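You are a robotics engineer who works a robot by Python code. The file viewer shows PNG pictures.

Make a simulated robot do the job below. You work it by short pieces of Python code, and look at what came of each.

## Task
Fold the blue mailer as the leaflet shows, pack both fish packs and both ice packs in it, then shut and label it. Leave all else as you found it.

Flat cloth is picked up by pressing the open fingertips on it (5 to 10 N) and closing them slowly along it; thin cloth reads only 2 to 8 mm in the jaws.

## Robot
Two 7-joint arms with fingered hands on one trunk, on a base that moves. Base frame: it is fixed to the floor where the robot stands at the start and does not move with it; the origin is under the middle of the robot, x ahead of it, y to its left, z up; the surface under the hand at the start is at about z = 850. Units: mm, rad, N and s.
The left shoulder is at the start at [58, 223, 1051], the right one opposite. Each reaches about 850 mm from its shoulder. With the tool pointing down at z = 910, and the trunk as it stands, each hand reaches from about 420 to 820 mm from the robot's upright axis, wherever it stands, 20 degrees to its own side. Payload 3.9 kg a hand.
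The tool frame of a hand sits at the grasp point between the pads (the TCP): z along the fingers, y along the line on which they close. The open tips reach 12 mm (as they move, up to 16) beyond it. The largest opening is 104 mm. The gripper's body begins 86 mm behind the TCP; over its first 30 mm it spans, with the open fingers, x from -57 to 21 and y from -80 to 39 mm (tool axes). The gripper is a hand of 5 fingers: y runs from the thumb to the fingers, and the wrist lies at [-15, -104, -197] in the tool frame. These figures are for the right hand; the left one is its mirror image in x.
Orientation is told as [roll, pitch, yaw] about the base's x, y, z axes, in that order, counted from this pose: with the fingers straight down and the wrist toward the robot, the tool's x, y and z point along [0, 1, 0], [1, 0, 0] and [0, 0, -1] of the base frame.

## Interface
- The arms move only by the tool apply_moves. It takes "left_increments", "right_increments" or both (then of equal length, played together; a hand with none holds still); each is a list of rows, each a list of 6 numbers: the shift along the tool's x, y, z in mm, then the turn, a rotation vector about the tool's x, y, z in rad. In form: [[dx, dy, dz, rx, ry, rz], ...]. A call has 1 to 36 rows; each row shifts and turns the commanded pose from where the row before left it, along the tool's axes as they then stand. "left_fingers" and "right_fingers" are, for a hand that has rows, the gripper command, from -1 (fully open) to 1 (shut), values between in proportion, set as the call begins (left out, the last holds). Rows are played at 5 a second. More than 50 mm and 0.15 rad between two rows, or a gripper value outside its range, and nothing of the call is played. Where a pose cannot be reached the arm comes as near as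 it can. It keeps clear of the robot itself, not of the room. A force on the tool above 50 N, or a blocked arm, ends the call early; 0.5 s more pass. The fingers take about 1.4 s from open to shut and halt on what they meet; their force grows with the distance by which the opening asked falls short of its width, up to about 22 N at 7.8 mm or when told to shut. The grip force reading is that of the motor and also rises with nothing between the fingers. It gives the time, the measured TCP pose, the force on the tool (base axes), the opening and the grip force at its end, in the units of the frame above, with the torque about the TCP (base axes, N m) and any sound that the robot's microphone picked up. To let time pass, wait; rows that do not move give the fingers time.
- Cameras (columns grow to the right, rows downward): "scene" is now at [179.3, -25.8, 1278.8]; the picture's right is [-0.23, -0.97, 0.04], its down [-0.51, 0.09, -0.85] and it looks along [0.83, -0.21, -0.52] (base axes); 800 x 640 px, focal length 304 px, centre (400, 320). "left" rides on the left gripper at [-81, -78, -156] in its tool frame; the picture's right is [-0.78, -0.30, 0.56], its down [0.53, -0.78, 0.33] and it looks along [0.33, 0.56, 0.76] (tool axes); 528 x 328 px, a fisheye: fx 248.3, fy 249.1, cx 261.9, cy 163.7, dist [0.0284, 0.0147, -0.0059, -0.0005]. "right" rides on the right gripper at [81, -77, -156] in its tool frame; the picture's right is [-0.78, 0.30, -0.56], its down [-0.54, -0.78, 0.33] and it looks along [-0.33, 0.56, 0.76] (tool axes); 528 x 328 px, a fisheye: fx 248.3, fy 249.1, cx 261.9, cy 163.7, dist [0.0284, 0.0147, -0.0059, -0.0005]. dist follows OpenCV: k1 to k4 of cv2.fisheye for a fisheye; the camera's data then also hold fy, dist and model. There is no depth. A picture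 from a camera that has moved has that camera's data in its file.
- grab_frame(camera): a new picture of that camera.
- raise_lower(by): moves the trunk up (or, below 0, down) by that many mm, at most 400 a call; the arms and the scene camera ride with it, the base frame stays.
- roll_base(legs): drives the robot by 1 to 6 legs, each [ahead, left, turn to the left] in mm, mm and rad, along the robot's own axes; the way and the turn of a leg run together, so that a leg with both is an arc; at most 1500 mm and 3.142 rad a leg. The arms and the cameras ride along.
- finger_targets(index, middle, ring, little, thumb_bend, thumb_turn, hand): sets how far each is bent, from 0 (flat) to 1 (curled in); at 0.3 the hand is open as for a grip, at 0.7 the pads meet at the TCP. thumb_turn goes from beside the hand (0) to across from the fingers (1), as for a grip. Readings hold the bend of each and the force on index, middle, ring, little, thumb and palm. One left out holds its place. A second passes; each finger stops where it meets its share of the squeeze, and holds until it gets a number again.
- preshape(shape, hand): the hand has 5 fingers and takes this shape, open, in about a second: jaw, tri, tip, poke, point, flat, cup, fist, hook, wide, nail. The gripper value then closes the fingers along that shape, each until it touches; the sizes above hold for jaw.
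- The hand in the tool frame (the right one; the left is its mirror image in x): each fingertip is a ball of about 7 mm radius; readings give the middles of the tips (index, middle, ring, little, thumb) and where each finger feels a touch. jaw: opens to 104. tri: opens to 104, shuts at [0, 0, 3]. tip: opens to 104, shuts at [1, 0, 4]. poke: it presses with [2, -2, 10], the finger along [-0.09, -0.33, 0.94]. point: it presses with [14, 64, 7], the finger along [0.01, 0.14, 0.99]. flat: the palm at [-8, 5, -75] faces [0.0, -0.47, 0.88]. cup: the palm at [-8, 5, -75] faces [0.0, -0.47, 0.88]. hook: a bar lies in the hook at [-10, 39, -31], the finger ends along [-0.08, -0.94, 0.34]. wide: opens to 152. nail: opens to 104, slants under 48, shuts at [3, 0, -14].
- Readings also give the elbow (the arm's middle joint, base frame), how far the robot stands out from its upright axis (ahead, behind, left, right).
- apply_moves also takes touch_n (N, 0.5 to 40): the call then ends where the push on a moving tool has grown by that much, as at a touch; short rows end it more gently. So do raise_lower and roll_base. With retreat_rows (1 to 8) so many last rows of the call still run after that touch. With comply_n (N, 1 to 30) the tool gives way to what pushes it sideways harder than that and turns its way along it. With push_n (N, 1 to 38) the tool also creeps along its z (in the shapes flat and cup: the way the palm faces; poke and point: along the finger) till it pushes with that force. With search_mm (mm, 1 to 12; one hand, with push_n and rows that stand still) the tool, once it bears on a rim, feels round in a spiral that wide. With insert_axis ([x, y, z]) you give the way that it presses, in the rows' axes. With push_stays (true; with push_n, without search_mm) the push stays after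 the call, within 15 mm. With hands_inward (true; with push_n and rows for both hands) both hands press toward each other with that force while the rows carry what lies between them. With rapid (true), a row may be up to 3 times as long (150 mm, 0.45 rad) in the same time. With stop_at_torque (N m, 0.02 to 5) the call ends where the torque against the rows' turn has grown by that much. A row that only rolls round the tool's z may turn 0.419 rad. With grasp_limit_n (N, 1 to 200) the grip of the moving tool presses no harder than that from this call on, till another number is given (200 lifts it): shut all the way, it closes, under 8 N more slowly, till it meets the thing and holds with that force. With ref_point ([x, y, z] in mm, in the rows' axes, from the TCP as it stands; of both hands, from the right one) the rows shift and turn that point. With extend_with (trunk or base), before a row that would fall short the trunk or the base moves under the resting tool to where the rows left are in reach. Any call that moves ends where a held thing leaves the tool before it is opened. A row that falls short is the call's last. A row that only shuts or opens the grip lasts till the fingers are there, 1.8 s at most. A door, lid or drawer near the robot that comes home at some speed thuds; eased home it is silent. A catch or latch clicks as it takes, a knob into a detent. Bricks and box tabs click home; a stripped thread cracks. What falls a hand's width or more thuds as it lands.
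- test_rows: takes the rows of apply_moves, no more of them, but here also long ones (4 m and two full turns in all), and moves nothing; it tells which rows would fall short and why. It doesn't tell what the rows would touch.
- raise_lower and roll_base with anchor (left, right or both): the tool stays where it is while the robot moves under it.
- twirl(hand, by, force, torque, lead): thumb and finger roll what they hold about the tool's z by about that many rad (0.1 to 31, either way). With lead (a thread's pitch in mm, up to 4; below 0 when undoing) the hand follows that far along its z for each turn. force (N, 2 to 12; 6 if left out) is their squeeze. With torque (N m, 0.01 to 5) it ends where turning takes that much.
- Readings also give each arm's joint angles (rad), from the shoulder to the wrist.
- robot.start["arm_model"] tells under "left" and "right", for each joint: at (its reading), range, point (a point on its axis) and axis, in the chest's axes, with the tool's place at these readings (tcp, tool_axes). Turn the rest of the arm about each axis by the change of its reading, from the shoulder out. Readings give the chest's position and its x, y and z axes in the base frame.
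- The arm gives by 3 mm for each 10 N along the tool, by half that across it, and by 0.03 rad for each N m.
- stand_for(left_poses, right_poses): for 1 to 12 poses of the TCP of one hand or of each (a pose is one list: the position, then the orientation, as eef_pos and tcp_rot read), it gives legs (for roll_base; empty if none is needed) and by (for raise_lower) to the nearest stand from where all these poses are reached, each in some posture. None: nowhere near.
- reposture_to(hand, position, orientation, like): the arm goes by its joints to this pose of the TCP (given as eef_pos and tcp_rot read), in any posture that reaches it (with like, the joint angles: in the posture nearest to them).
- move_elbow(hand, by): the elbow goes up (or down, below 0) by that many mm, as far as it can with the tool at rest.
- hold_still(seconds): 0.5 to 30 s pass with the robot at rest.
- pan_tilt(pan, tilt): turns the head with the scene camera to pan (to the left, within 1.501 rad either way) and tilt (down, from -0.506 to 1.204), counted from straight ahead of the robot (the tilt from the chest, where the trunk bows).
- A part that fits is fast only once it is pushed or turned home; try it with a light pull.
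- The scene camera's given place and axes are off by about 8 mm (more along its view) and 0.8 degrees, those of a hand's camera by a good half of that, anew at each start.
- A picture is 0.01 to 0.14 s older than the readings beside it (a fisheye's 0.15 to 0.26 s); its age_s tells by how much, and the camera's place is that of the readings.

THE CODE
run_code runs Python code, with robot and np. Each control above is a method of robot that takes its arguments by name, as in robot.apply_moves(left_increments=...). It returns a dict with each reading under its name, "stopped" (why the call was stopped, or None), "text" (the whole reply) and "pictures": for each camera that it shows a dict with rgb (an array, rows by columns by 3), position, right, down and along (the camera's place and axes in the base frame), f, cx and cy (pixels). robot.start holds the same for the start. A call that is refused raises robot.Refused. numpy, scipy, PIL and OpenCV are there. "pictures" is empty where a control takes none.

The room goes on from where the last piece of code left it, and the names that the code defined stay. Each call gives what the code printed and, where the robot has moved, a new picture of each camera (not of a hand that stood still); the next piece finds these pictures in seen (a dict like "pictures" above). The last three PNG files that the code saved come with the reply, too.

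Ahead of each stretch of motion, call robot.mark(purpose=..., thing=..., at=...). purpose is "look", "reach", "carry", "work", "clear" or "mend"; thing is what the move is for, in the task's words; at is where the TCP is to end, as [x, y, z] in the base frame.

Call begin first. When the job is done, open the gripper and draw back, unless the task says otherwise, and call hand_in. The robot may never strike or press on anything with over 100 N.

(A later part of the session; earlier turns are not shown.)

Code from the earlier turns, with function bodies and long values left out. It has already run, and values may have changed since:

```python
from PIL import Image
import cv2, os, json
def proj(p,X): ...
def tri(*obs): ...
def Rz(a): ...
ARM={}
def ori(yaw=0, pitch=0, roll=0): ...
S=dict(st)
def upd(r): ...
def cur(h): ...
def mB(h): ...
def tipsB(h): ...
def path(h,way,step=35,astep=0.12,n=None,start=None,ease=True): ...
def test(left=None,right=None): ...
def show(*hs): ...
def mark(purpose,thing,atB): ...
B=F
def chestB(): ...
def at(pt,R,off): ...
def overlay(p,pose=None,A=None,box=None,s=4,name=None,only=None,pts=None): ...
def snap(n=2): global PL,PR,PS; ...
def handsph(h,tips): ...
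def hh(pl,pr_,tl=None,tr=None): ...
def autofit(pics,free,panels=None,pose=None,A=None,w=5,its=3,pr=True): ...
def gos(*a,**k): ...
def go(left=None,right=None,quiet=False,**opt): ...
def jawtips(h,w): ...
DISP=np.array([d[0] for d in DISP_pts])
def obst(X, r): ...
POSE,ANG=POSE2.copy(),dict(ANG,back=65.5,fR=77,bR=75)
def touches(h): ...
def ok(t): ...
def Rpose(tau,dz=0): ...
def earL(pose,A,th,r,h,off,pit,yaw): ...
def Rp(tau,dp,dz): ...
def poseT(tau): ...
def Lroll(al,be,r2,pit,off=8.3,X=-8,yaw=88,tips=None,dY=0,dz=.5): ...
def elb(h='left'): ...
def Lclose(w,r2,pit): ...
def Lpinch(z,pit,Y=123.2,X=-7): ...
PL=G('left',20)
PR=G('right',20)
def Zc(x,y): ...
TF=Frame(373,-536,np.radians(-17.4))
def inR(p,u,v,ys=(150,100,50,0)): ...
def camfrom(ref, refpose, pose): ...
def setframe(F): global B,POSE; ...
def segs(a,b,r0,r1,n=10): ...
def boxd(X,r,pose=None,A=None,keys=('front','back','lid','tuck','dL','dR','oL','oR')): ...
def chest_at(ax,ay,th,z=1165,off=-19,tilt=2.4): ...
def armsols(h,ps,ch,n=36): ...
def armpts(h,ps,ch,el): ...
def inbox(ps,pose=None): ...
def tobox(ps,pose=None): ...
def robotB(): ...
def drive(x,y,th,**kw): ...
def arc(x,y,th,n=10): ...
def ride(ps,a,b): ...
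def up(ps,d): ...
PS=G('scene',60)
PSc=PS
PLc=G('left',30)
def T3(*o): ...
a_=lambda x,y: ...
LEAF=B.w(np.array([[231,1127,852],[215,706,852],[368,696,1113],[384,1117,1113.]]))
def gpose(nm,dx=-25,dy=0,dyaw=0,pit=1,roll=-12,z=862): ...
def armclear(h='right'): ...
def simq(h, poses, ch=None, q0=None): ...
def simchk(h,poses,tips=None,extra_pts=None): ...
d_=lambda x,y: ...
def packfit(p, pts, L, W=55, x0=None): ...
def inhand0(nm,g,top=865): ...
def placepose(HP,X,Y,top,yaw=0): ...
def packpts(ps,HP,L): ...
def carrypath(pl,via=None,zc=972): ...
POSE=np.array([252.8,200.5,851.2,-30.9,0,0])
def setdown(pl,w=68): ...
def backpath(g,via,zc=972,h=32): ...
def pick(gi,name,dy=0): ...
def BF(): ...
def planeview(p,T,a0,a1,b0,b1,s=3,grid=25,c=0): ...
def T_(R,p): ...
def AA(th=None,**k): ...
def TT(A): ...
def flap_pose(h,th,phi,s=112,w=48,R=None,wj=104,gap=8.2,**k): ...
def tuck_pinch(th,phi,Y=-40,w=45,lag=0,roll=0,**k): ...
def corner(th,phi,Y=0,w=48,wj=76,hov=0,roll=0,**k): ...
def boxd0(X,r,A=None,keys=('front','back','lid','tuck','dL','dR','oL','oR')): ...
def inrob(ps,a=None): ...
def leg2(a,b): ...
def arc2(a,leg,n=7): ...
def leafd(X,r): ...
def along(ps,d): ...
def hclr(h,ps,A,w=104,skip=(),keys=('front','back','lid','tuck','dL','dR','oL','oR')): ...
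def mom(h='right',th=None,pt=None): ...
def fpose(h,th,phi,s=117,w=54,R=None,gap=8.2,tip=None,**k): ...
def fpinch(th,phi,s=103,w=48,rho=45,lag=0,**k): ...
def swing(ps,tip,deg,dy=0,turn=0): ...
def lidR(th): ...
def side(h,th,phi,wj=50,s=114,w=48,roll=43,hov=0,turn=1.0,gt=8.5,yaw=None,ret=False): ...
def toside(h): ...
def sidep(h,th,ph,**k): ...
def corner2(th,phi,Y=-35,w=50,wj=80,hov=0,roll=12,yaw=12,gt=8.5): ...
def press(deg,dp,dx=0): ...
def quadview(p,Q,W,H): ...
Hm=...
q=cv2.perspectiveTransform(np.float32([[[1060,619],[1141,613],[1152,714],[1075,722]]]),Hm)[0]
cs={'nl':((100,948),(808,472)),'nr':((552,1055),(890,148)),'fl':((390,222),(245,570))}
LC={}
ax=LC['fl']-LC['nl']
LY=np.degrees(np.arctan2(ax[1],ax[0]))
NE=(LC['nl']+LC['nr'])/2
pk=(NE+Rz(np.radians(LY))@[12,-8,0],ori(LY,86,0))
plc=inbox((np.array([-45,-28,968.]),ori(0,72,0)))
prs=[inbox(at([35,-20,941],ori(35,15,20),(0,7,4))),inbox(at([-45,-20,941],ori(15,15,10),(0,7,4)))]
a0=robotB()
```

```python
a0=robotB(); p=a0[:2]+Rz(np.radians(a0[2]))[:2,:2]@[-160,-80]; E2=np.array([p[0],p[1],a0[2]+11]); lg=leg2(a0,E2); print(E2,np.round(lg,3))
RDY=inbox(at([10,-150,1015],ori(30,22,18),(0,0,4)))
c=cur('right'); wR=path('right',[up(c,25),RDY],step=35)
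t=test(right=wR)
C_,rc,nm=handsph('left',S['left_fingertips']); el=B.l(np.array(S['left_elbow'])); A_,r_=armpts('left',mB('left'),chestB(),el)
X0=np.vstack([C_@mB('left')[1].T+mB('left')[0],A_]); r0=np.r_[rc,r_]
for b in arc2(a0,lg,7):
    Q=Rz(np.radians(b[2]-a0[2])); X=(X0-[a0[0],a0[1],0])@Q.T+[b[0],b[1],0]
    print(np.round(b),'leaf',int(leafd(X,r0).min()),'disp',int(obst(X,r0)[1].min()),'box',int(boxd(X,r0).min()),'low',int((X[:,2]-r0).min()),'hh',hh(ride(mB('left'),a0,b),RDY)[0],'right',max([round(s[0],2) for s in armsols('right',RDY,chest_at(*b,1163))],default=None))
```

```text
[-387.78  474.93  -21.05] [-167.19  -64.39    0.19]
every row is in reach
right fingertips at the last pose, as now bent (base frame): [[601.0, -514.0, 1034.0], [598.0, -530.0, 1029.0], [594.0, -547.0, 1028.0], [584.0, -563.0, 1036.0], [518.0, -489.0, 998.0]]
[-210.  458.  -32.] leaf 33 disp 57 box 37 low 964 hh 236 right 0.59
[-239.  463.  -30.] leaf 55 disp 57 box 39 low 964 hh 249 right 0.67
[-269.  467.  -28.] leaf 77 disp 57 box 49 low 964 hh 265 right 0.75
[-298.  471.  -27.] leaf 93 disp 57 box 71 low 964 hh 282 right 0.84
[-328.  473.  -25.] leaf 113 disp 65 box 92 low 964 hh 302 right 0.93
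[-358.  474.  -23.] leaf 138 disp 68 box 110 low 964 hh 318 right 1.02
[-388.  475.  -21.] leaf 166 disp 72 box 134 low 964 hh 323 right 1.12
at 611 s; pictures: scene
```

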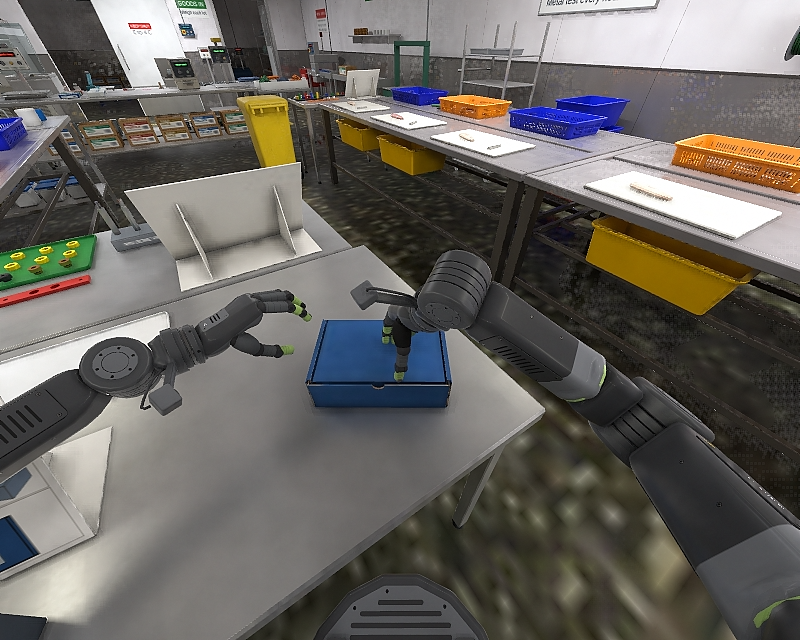

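```python
assert ok(t)
mark('clear','lid of the mailer',RDY[0])
r=gos(right=wR,right_fingers=1-6/52)
mark('reach','label',pk[0])
r=drive(*E2,anchor='right'); show()
r=upd(robot.pan_tilt(pan=0.35,tilt=0.7))
snap(2)
```

```text
t 614.2 stopped: None
right pos [ 167.6   83.8 1018.4] ypr [-3.  22.1 18.2] err [ 0.3 -1.5 -0.1] 0.2 F [ 0.  -0.8 -0.4] w 5.7 ff [0.0, 0.0, 0.0, 0.0, 0.1, 0.0] q [ 0.86  0.76 -0.58  1.96  1.16 -1.03  0.34]
leg [-167.19  -64.39    0.19]
t 618.6 stopped: None
robot [-383.8  474.   -21.7]
left pos [ 128.3  464.5 1000.2] ypr [-61.6  45.8 -12.8] err [-0.3 -1.5 -0.5] 0.0 F [-0.   0.1 -0.8] w 49.5 ff [0.0, 0.0, 0.0, 0.0, 0.1, 0.0] q [ 0.55  1.18 -0.64  2.    2.19 -0.29 -0.82]
right pos [ 165.6   83.5 1017.4] ypr [-3.3 21.7 18.1] err [ 1.  -0.2 -1. ] 0.0 F [ 0.8 -0.5  1.6] w 5.6 ff [0.1, 0.1, 0.0, 0.0, 0.1, 0.0] q [ 1.06  0.58 -0.61  1.43  1.11 -0.98  0.18]
at 620 s; pictures: scene, right, left
```

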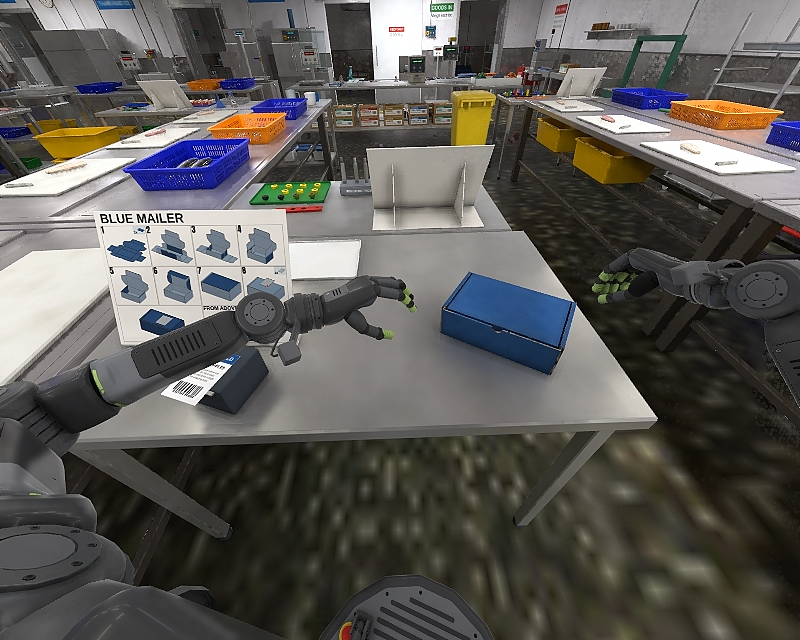

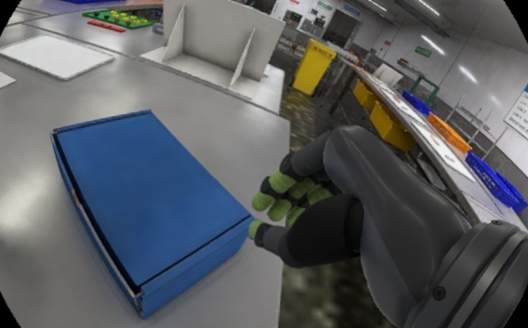

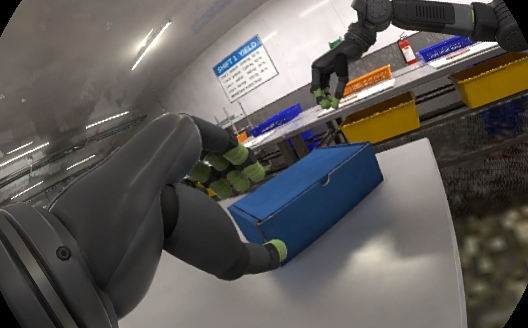

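```python
def tabled(X,r):
    Y=TF.l(B.w(X)); lo=np.array([0,0,800.]); hi=np.array([730,1180,849.4]); return np.linalg.norm(np.maximum(0,np.maximum(lo-Y,Y-hi)),axis=1)-r
def labd(X,r):
    Q=(TF.l(B.w(X))-NE)@Rz(np.radians(LY)); lo=np.array([0,-38,-1]); hi=np.array([114,38,1.]); d1=np.linalg.norm(np.maximum(0,np.maximum(lo-Q,Q-hi)),axis=1)-r
    lo=np.array([28,-62,-77]); hi=np.array([160,62,0.]); d2=np.linalg.norm(np.maximum(0,np.maximum(lo-Q,Q-hi)),axis=1)-r; return np.minimum(d1,d2)
def fullchk(h,poses,w):
    C_,rc,_=handsph(h,jawtips(h,w)); out=[]
    for ps,o in zip(poses,simq(h,poses)):
        if o is None: print('no ik'); continue
        A_,r_=armpts(h,ps,chestB(),o[2]); X=np.vstack([C_@ps[1].T+ps[0],A_]); rr=np.r_[rc,r_]
        out.append([labd(X,rr).min(),tabled(X,rr).min(),leafd(X,rr).min(),boxd(X,rr).min(),o[0]*100,*o[2]])
    out=np.array(out); print('label/disp',out[:,0].round().astype(int).tolist()); print('table',out[:,1].round().astype(int).tolist()); print('leaf',int(out[:,2].min()),'box',int(out[:,3].min()),'margin',out[:,4].round().astype(int).tolist(),'end elbow',out[-1,5:].round())
print(proj(PS,TF.w(np.array([LC['nl'],LC['nr']]))))
Image.fromarray(cv2.resize(PS['rgb'][340:420,150:280],None,fx=8,fy=8,interpolation=cv2.INTER_CUBIC)).save('a.png')
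pk=(NE+Rz(np.radians(LY))@[12,6,0],ori(LY,86,0)); ppk=along(pk,-60)
wL=path('left',[(np.array([30,610,1015.]),ori(-50,52,-9)),(np.array([-35,780,985.]),ori(-31,70,-3)),ppk],step=45,astep=.12)
print(len(wL)); t=test(left=wL+[pk]); fullchk('left',wL+[pk],40)
```

```text
[[160.79 393.82]
 [195.18 404.77]]
13
every row is in reach
left fingertips at the last pose, as now bent (base frame): [[671.0, 257.0, 957.0], [682.0, 270.0, 957.0], [690.0, 286.0, 959.0], [688.0, 304.0, 960.0], [671.0, 265.0, 893.0]]
label/disp [83, 91, 89, 94, 104, 98, 90, 76, 67, 47, 37, 40, 43, 6]
table [122, 125, 127, 130, 128, 120, 114, 109, 107, 91, 70, 50, 39, 26]
leaf 169 box 155 margin [44, 31, 21, 13, 10, 11, 15, 21, 29, 32, 25, 22, 18, 26] end elbow [-381.  750.  855.]
at 620 s; pictures: scene, a.png
```

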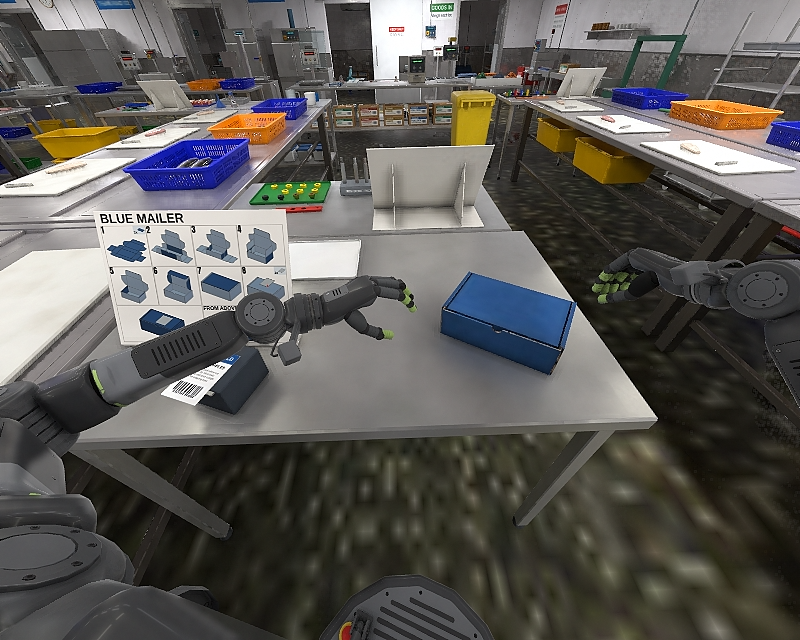

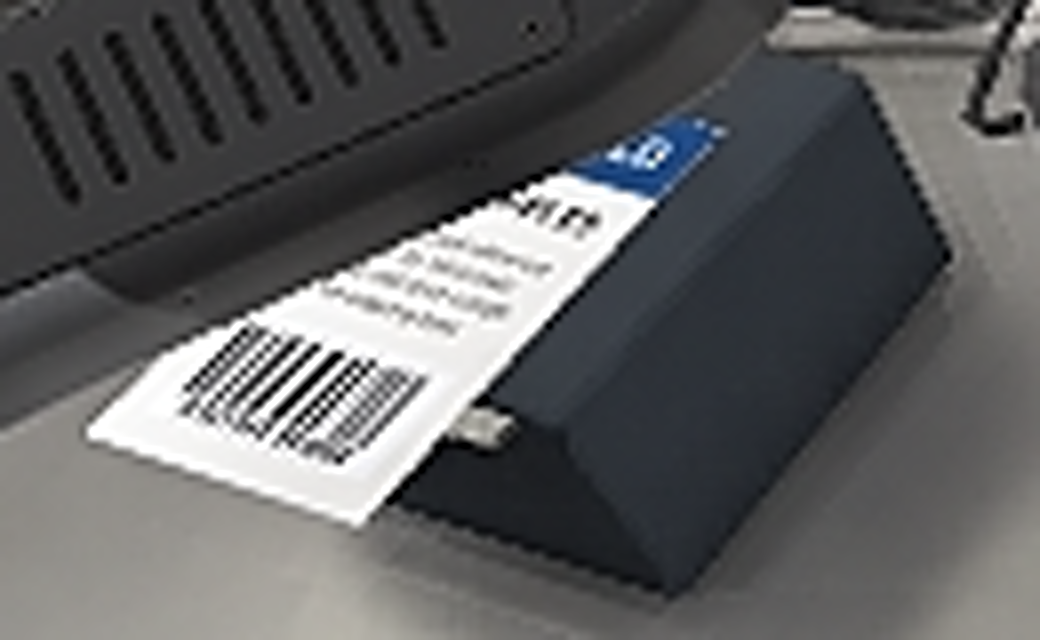

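```python
pk=(NE+Rz(np.radians(LY))@[12,0,0],ori(LY,86,0)); ppk=along(pk,-55)
wL=path('left',[(np.array([35,610,1015.]),ori(-50,52,-9)),(np.array([-30,780,985.]),ori(-31,70,-3)),ppk],step=45,astep=.12)
t=test(left=wL+[pk]); assert ok(t)
mark('reach','label',pk[0])
r=gos(left=wL,left_fingers=1-40/52); print('elbow',elb('left'))
snap(3)
def mk(p,pts,box,s,name):
    x0,y0,x1,y1=box; im=cv2.resize(np.ascontiguousarray(p['rgb'][y0:y1,x0:x1]),None,fx=s,fy=s,interpolation=cv2.INTER_CUBIC)
    for q in (proj(p,B.w(np.array(pts)))-[x0,y0])*s: cv2.circle(im,(int(q[0]),int(q[1])),5,(255,40,40),1,cv2.LINE_AA)
    Image.fromarray(im).save(name)
LCs=[LC['nl'],LC['nr'],LC['fl'],LC['nr']+LC['fl']-LC['nl']]
mk(PL,LCs,(150,100,400,328),4,'b.png'); mk(PS,LCs,(90,320,290,470),5,'a.png')
```

```text
every row is in reach
left fingertips at the last pose, as now bent (base frame): [[668.0, 252.0, 957.0], [678.0, 266.0, 957.0], [686.0, 281.0, 959.0], [685.0, 300.0, 960.0], [667.0, 260.0, 893.0]]
t 623.5 stopped: None
left pos [-10.9 870.5 930.1] ypr [-18.1  86.1  -2. ] err [-1.   4.   0.5] 0.2 F [0.2 0.6 0.1] w 40.3 ff [0.0, 0.0, 0.1, 0.0, 0.0, 0.0] q [-0.45 -0.02  1.15  1.77  2.66 -1.19 -1.88]
elbow [-415.  743.  868.]
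at 623 s; pictures: scene, left, b.png, a.png
```

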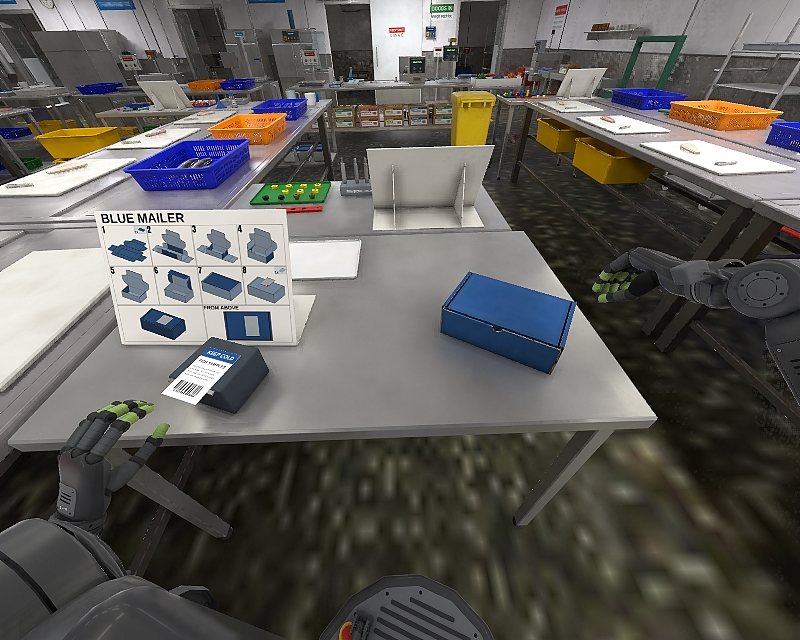

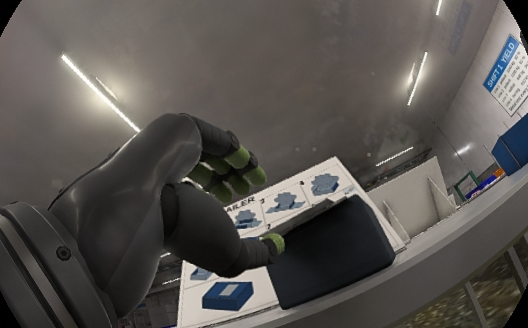

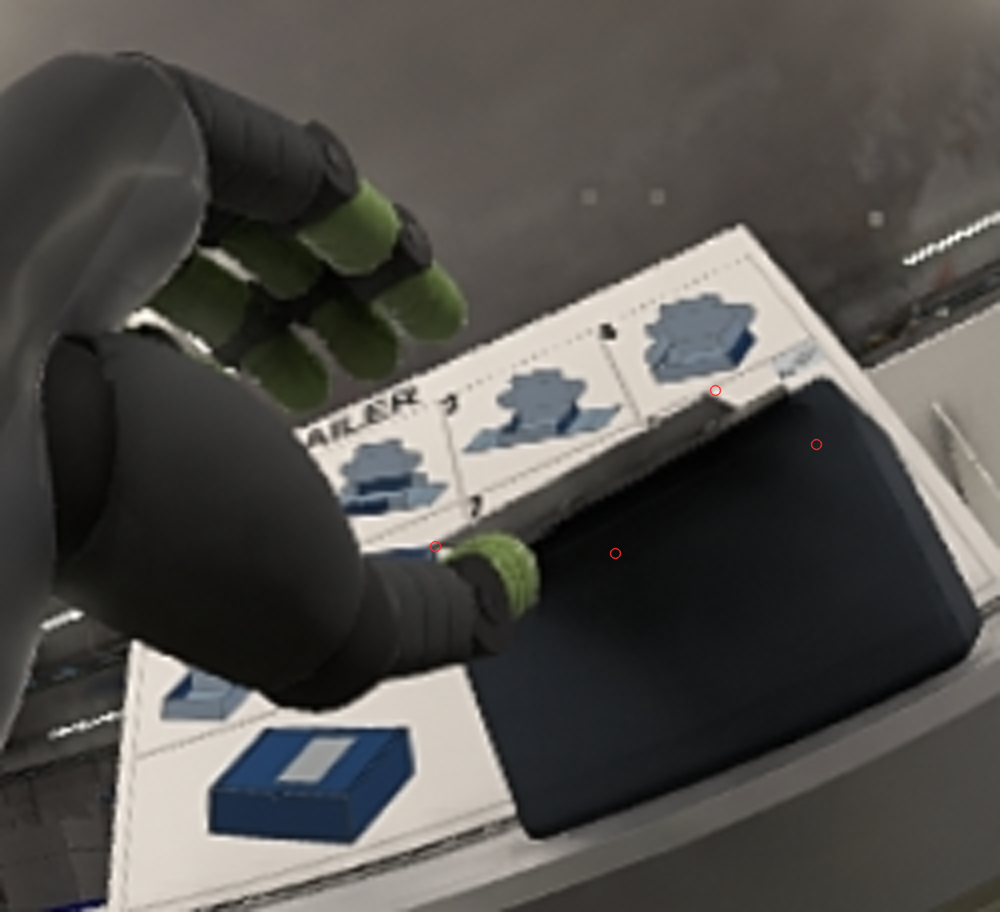

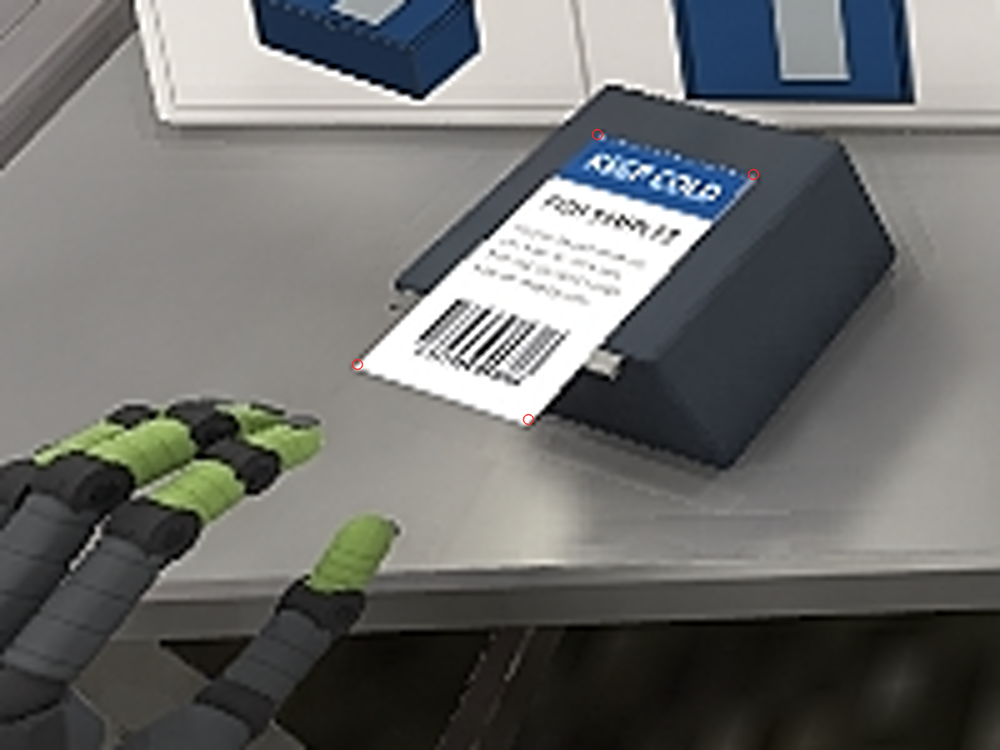

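```python
X,e=tri((PS,*(np.array([528,428])/5+[90,320])),(PL,*(np.array([712,394])/4+[150,100]))); print('nr',TF.l(X).round(1),np.round(e,1),LC['nr'].round(1))
d=TF.l(X)-LC['nr']; NE2=NE+d*[.7,.7,.7]
pk=(NE2+Rz(np.radians(LY))@[11,-3,0],ori(LY,87,0)); print(pk[0])
wL=path('left',[pk],n=4)
r=go(left=wL,touch_n=4); print(tipsB('left').round(1))
snap(2); mk(PL,np.array(LCs)+d,(150,100,400,328),4,'b.png'); mk(PS,np.array(LCs)+d,(90,320,290,470),5,'a.png')
```

```text
nr [ 15.6 816.6 924.7] [0.5 0.9] [ 17.8 815.8 926.1]
[ 38.16 845.77 924.8 ]
t 626.5 stopped: None
left pos [ 37.6 846.3 925.7] ypr [-24.3  87.    4.1] err [-0.5  0.5  0.9] 0.3 F [-0.2  0.6  0.1] w 40.3 ff [0.0, 0.1, 0.1, 0.0, 0.0, 0.0] q [-0.35  0.01  1.08  1.75  2.6  -1.13 -1.92]
[[ 41.3 839.3 952.6]
 [ 47.  854.4 952.6]
 [ 48.8 870.6 953.6]
 [ 42.2 889.5 956.5]
 [ 39.3 845.8 897.5]]
at 627 s; pictures: scene, left, b.png, a.png
```

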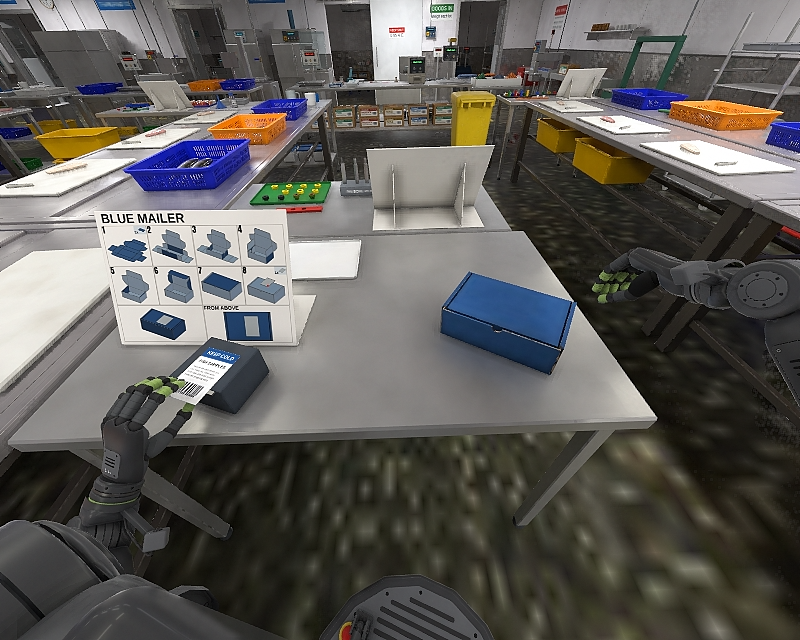

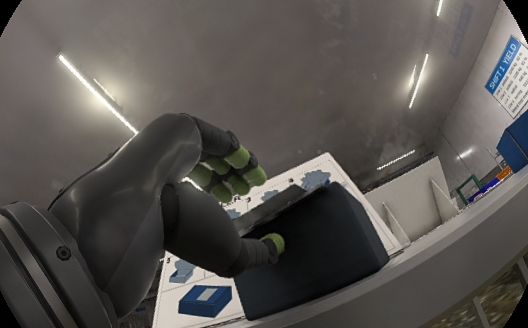

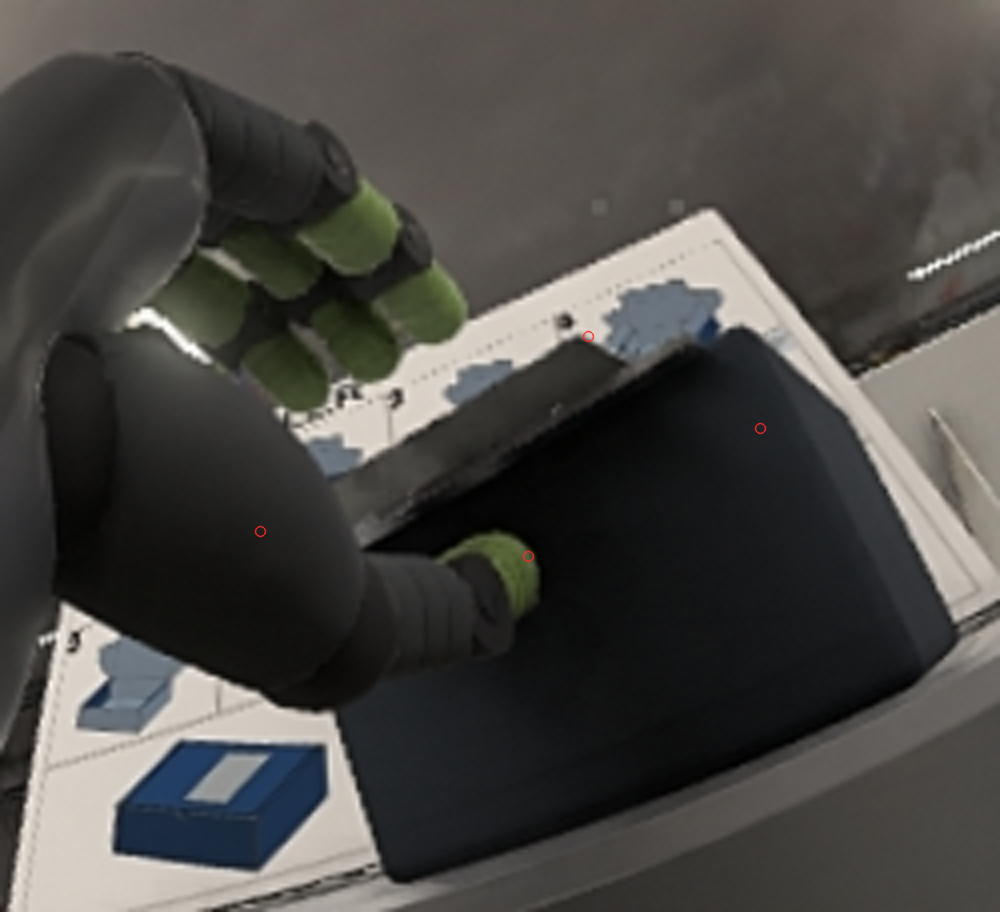

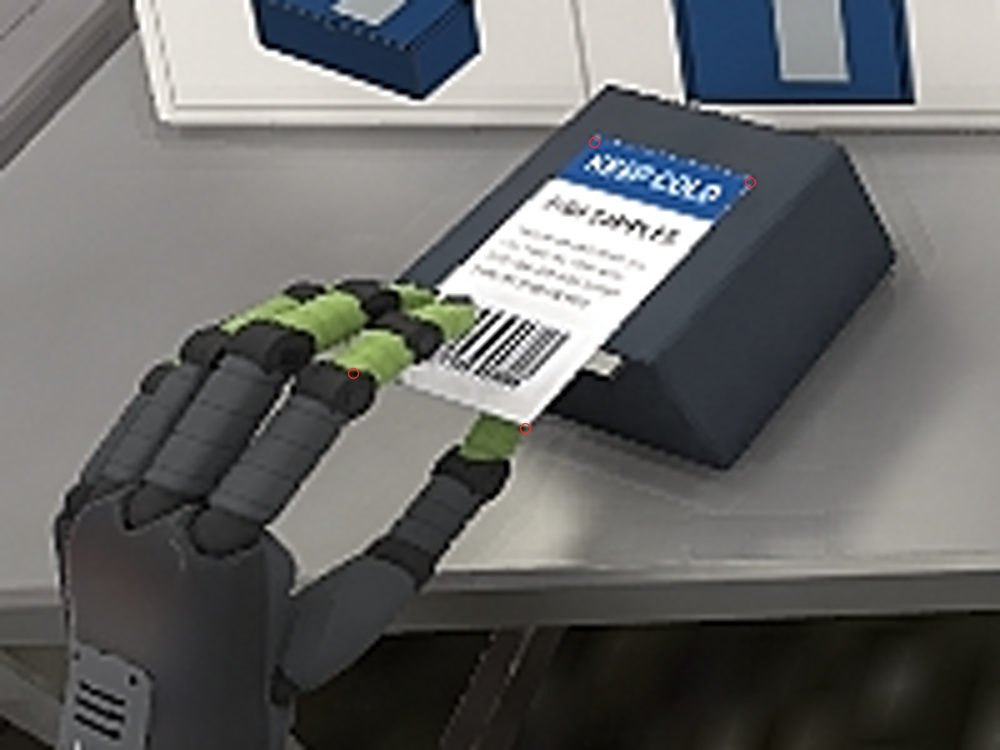

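```python
c=cur('left')
mark('carry','label',inbox((np.array([-45,-20,965.]),np.eye(3)))[0])
r=gos(left=[c]*5,left_fingers=1,grasp_limit_n=10); touches('left')
ax=Rz(np.radians(LY))@[1,0,0]
if S['left_finger forces'][4]>3:
    ws=[(c[0]+ax*a+[0,0,z],c[1]) for a,z in [(-1,2),(-3,5),(-6,9),(-10,14),(-15,20)]]
    r=go(left=ws,touch_n=6); touches('left')
snap(2); mk(PL,np.array(LCs)+d,(150,100,400,328),4,'b.png'); mk(PS,np.array(LCs)+d,(90,320,290,470),5,'a.png')
```

```text
t 628.9 stopped: None
left pos [ 38.5 847.1 926.7] ypr [-26.8  87.1   6.6] err [0.4 1.3 1.9] 0.4 F [0.6 0.1 2.1] w 0.0 ff [6.3, 1.7, 2.0, 0.6, 7.0, 0.0] q [-0.35  0.01  1.08  1.75  2.6  -1.13 -1.92]
   i [ 40.6 839.  925.4]   m [ 46.2 856.4 925.6]   r [ 48.2 872.2 925.4]   l [ 41.9 887.5 925.6]   T [ 39.4 845.4 925.1]
t 630.6 stopped: None
left pos [ 23.6 852.  944.2] ypr [-24.3  87.1   4. ] err [-0.5  1.1 -0.6] 0.4 F [-0.5 -0.6  0.4] w 0.0 ff [5.4, 2.6, 0.0, 0.0, 8.9, 0.0] q [-0.39  0.01  1.1   1.81  2.62 -1.1  -1.88]
   i [ 24.3 844.  942. ]   m [ 30.  862.6 944. ]   T [ 25.8 851.4 942.3]
at 631 s; pictures: scene, left, b.png, a.png
```

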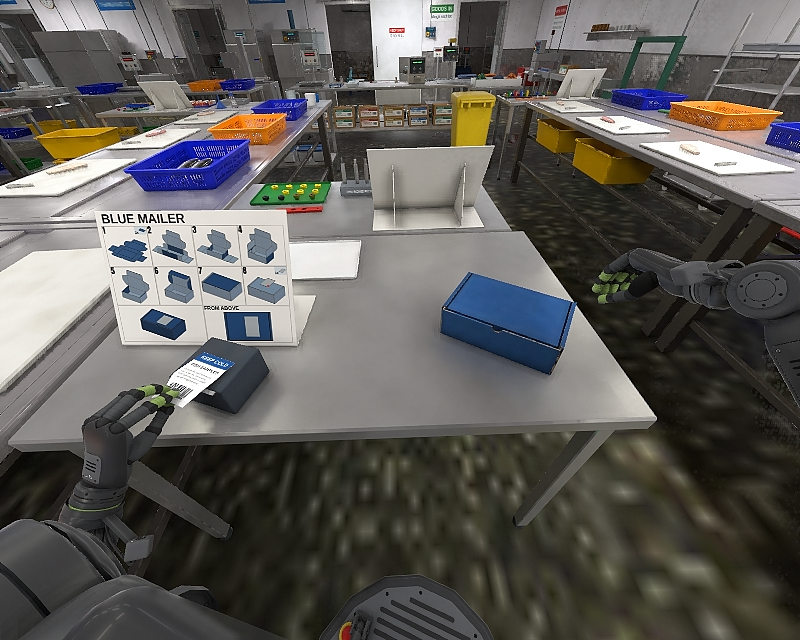

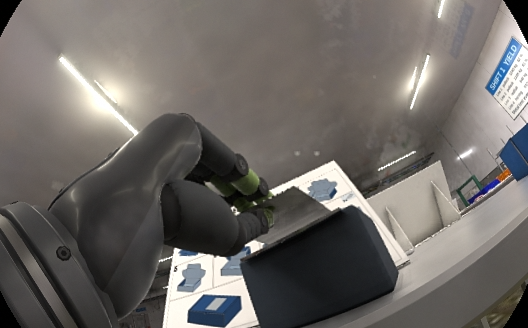

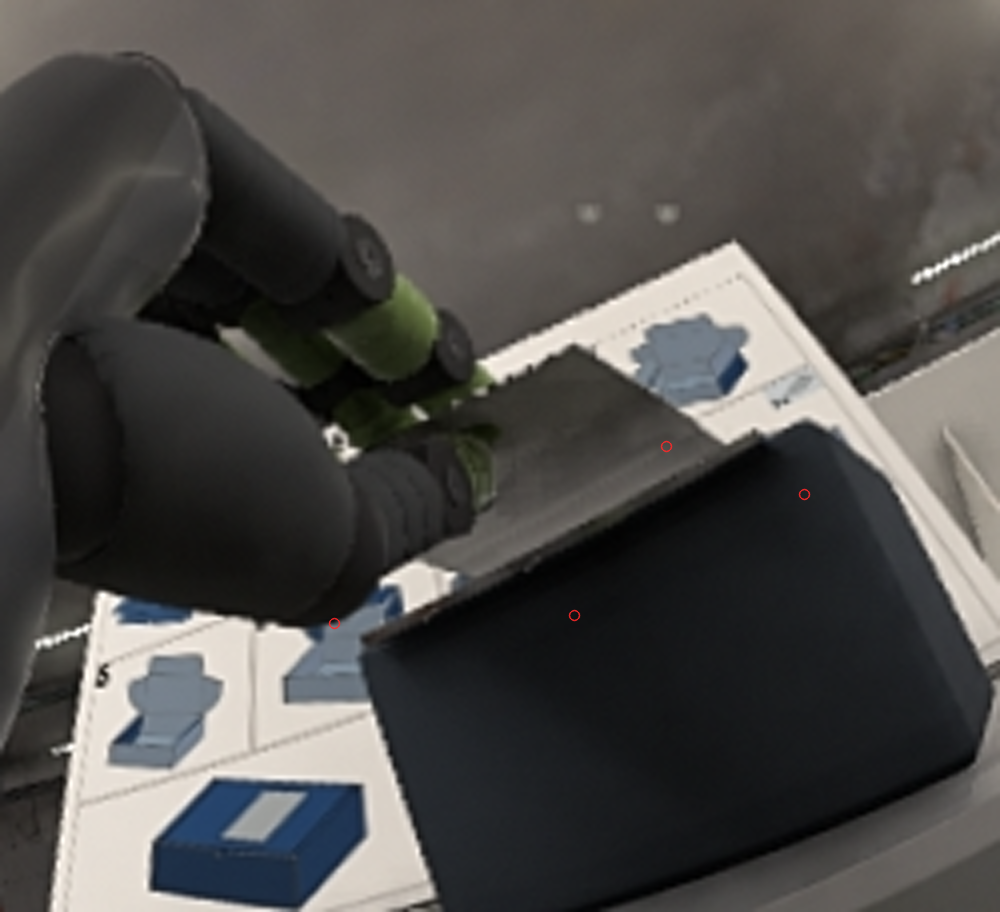

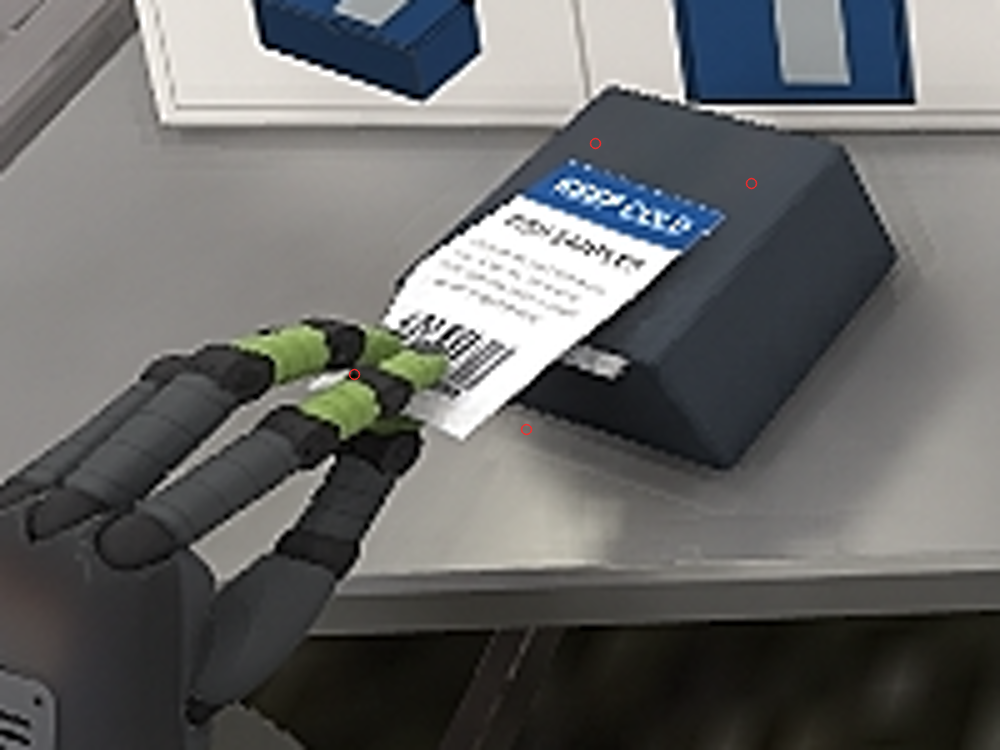

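```python
c=cur('left')
wL=path('left',[(c[0]+[-22,5,45],c[1]),(np.array([-5,800,1020.]),ori(-22,84,0))],step=30)
t=test(left=wL); assert ok(t); fullchk('left',wL,0)
r=gos(left=wL); touches('left')
snap(2)
Image.fromarray(cv2.resize(PS['rgb'][280:440,90:300],None,fx=5,fy=5,interpolation=cv2.INTER_CUBIC)).save('a.png')
Image.fromarray(cv2.resize(PL['rgb'][120:328,170:420],None,fx=4,fy=4,interpolation=cv2.INTER_CUBIC)).save('b.png')
```

```text
every row is in reach
left fingertips at the last pose, as now bent (base frame): [[607.0, 221.0, 1023.0], [618.0, 235.0, 1024.0], [625.0, 250.0, 1022.0], [625.0, 269.0, 1022.0], [609.0, 228.0, 1013.0]]
label/disp [14, 41, 53, 63, 70]
table [73, 101, 119, 133, 140]
leaf 210 box 489 margin [22, 17, 16, 22, 21] end elbow [-455.  750.  890.]
t 632.2 stopped: None
left pos [  -4.6  798.1 1021.3] ypr [-23.5  83.9   1.3] err [ 0.4 -1.9  1.3] 0.2 F [ 0.6 -0.2 -0.1] w 0.0 ff [5.9, 2.4, 0.0, 0.0, 8.6, 0.0] q [-0.62 -0.02  1.04  2.2   2.7  -0.83 -1.82]
   i [  -3.3  791.3 1019.4]   m [   2.3  808.7 1020.5]   T [  -1.9  797.2 1019.4]
at 632 s; pictures: scene, left, a.png, b.png
```

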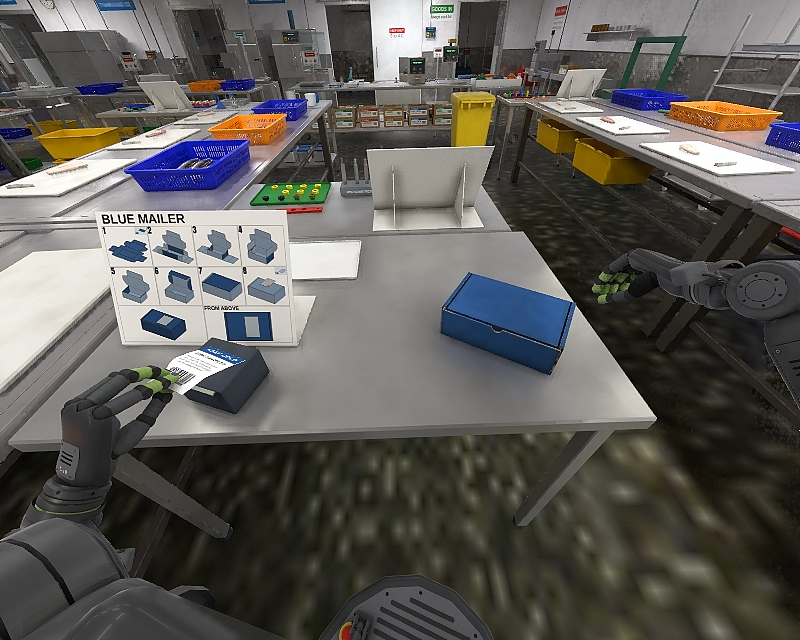

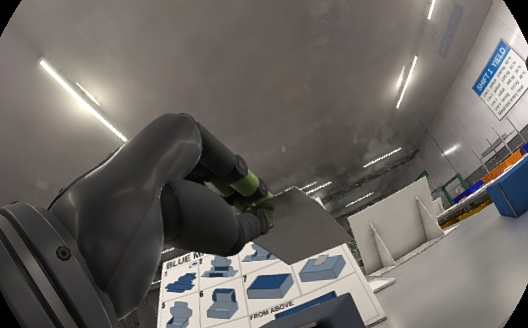

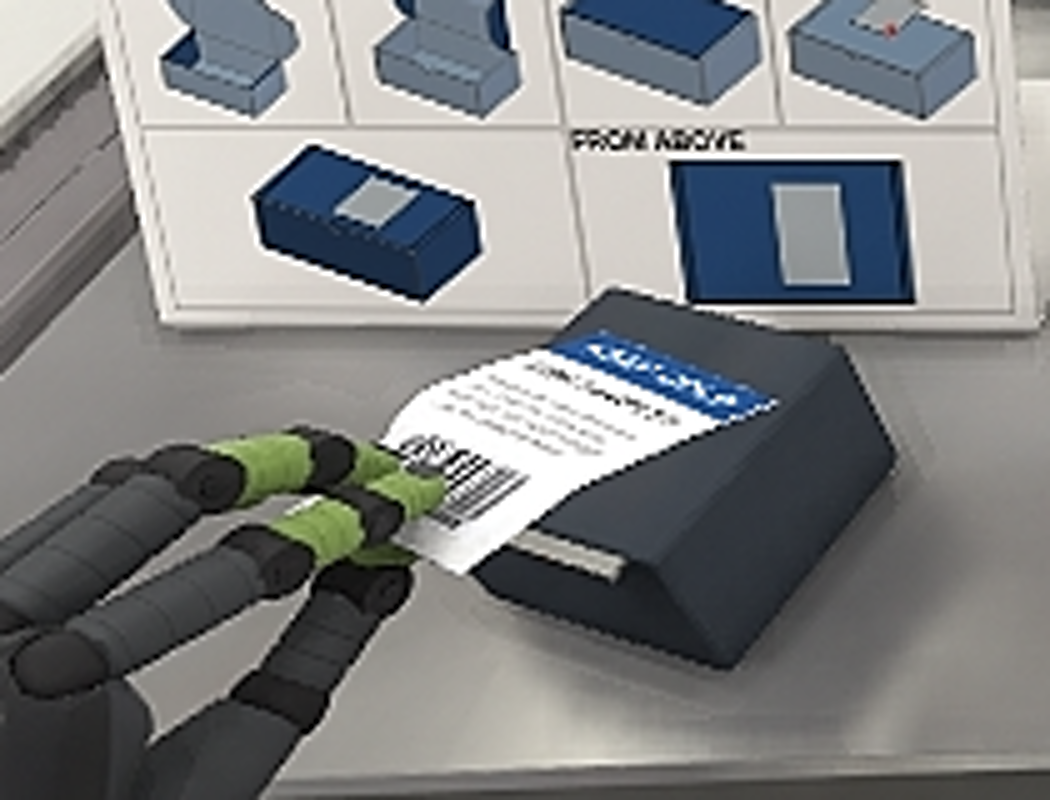

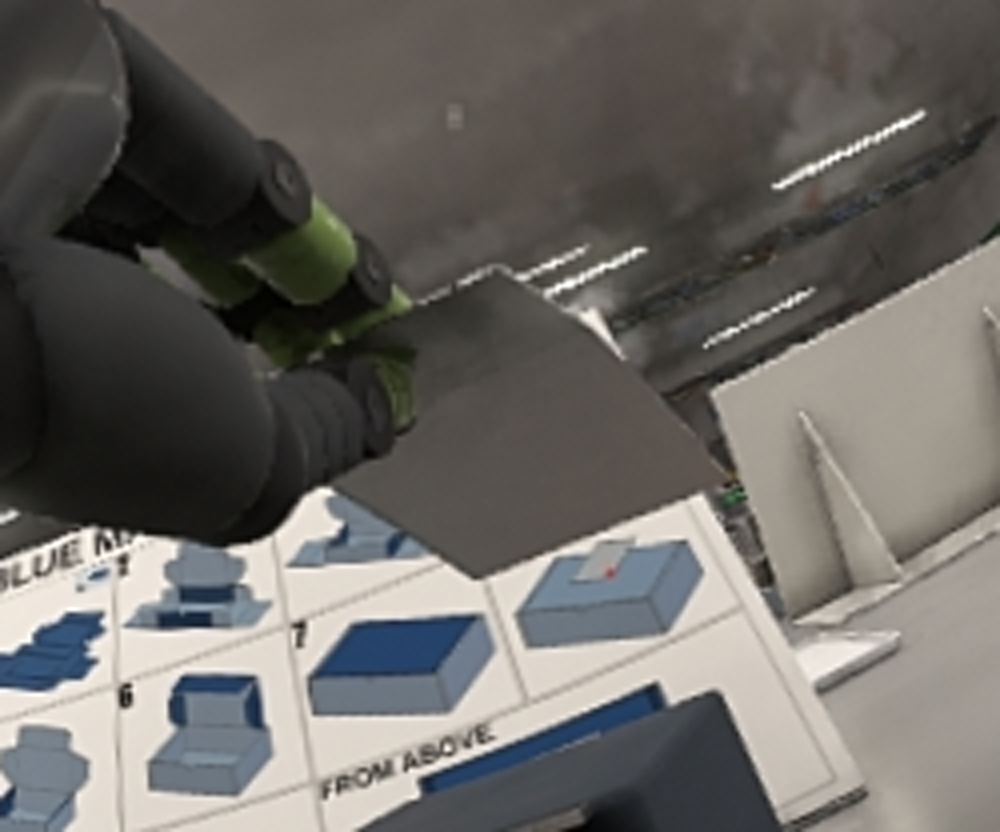

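```python
m=mB('left'); LH={}
for k,(a,b) in {'fl':((600,330),(478,578)),'fr':((778,403),(730,481)),'nr':((462,573),(498,265))}.items():
    X,e=tri((PS,*(np.array(a)/5+[90,280])),(PL,*(np.array(b)/4+[170,120]))); X=TF.l(X); LH[k]=m[1].T@(X-m[0]); print(k,X.round(1),np.round(e,1),'tool',LH[k].round(1))
print(np.linalg.norm(LH['fl']-LH['fr']),np.linalg.norm(LH['nr']-LH['fr']))
p1,A1=autofit([PS,PR],['x','y','yaw'],panels=['oL','oR','front','lid'],w=6,its=4)
overlay(PS,p1,A1,box=(425,255,595,390),s=6,name='a.png',only=['lid','front','oL','oR','sL','sR'])
overlay(PR,p1,A1,box=(30,90,290,328),s=4,name='b.png',only=['lid','front','oL','oR','sL','sR']);
```

```text
fl [ 97.2 800.4 984.9] [0.1 0.2] tool [ 40.5 -26.4  96.6]
fr [ 67.4 731.5 977.8] [0.7 1.1] tool [-34.5 -33.5  95.8]
nr [ -27.6  770.3 1020.4] [0.6 1.1] tool [-34.4  -2.  -10.7]
75.38447684578911 111.04780456442307
autofit 123 med 0.3 {'x': 242.4, 'y': 216.7, 'yaw': -32.4}
at 632 s; pictures: a.png, b.png
```

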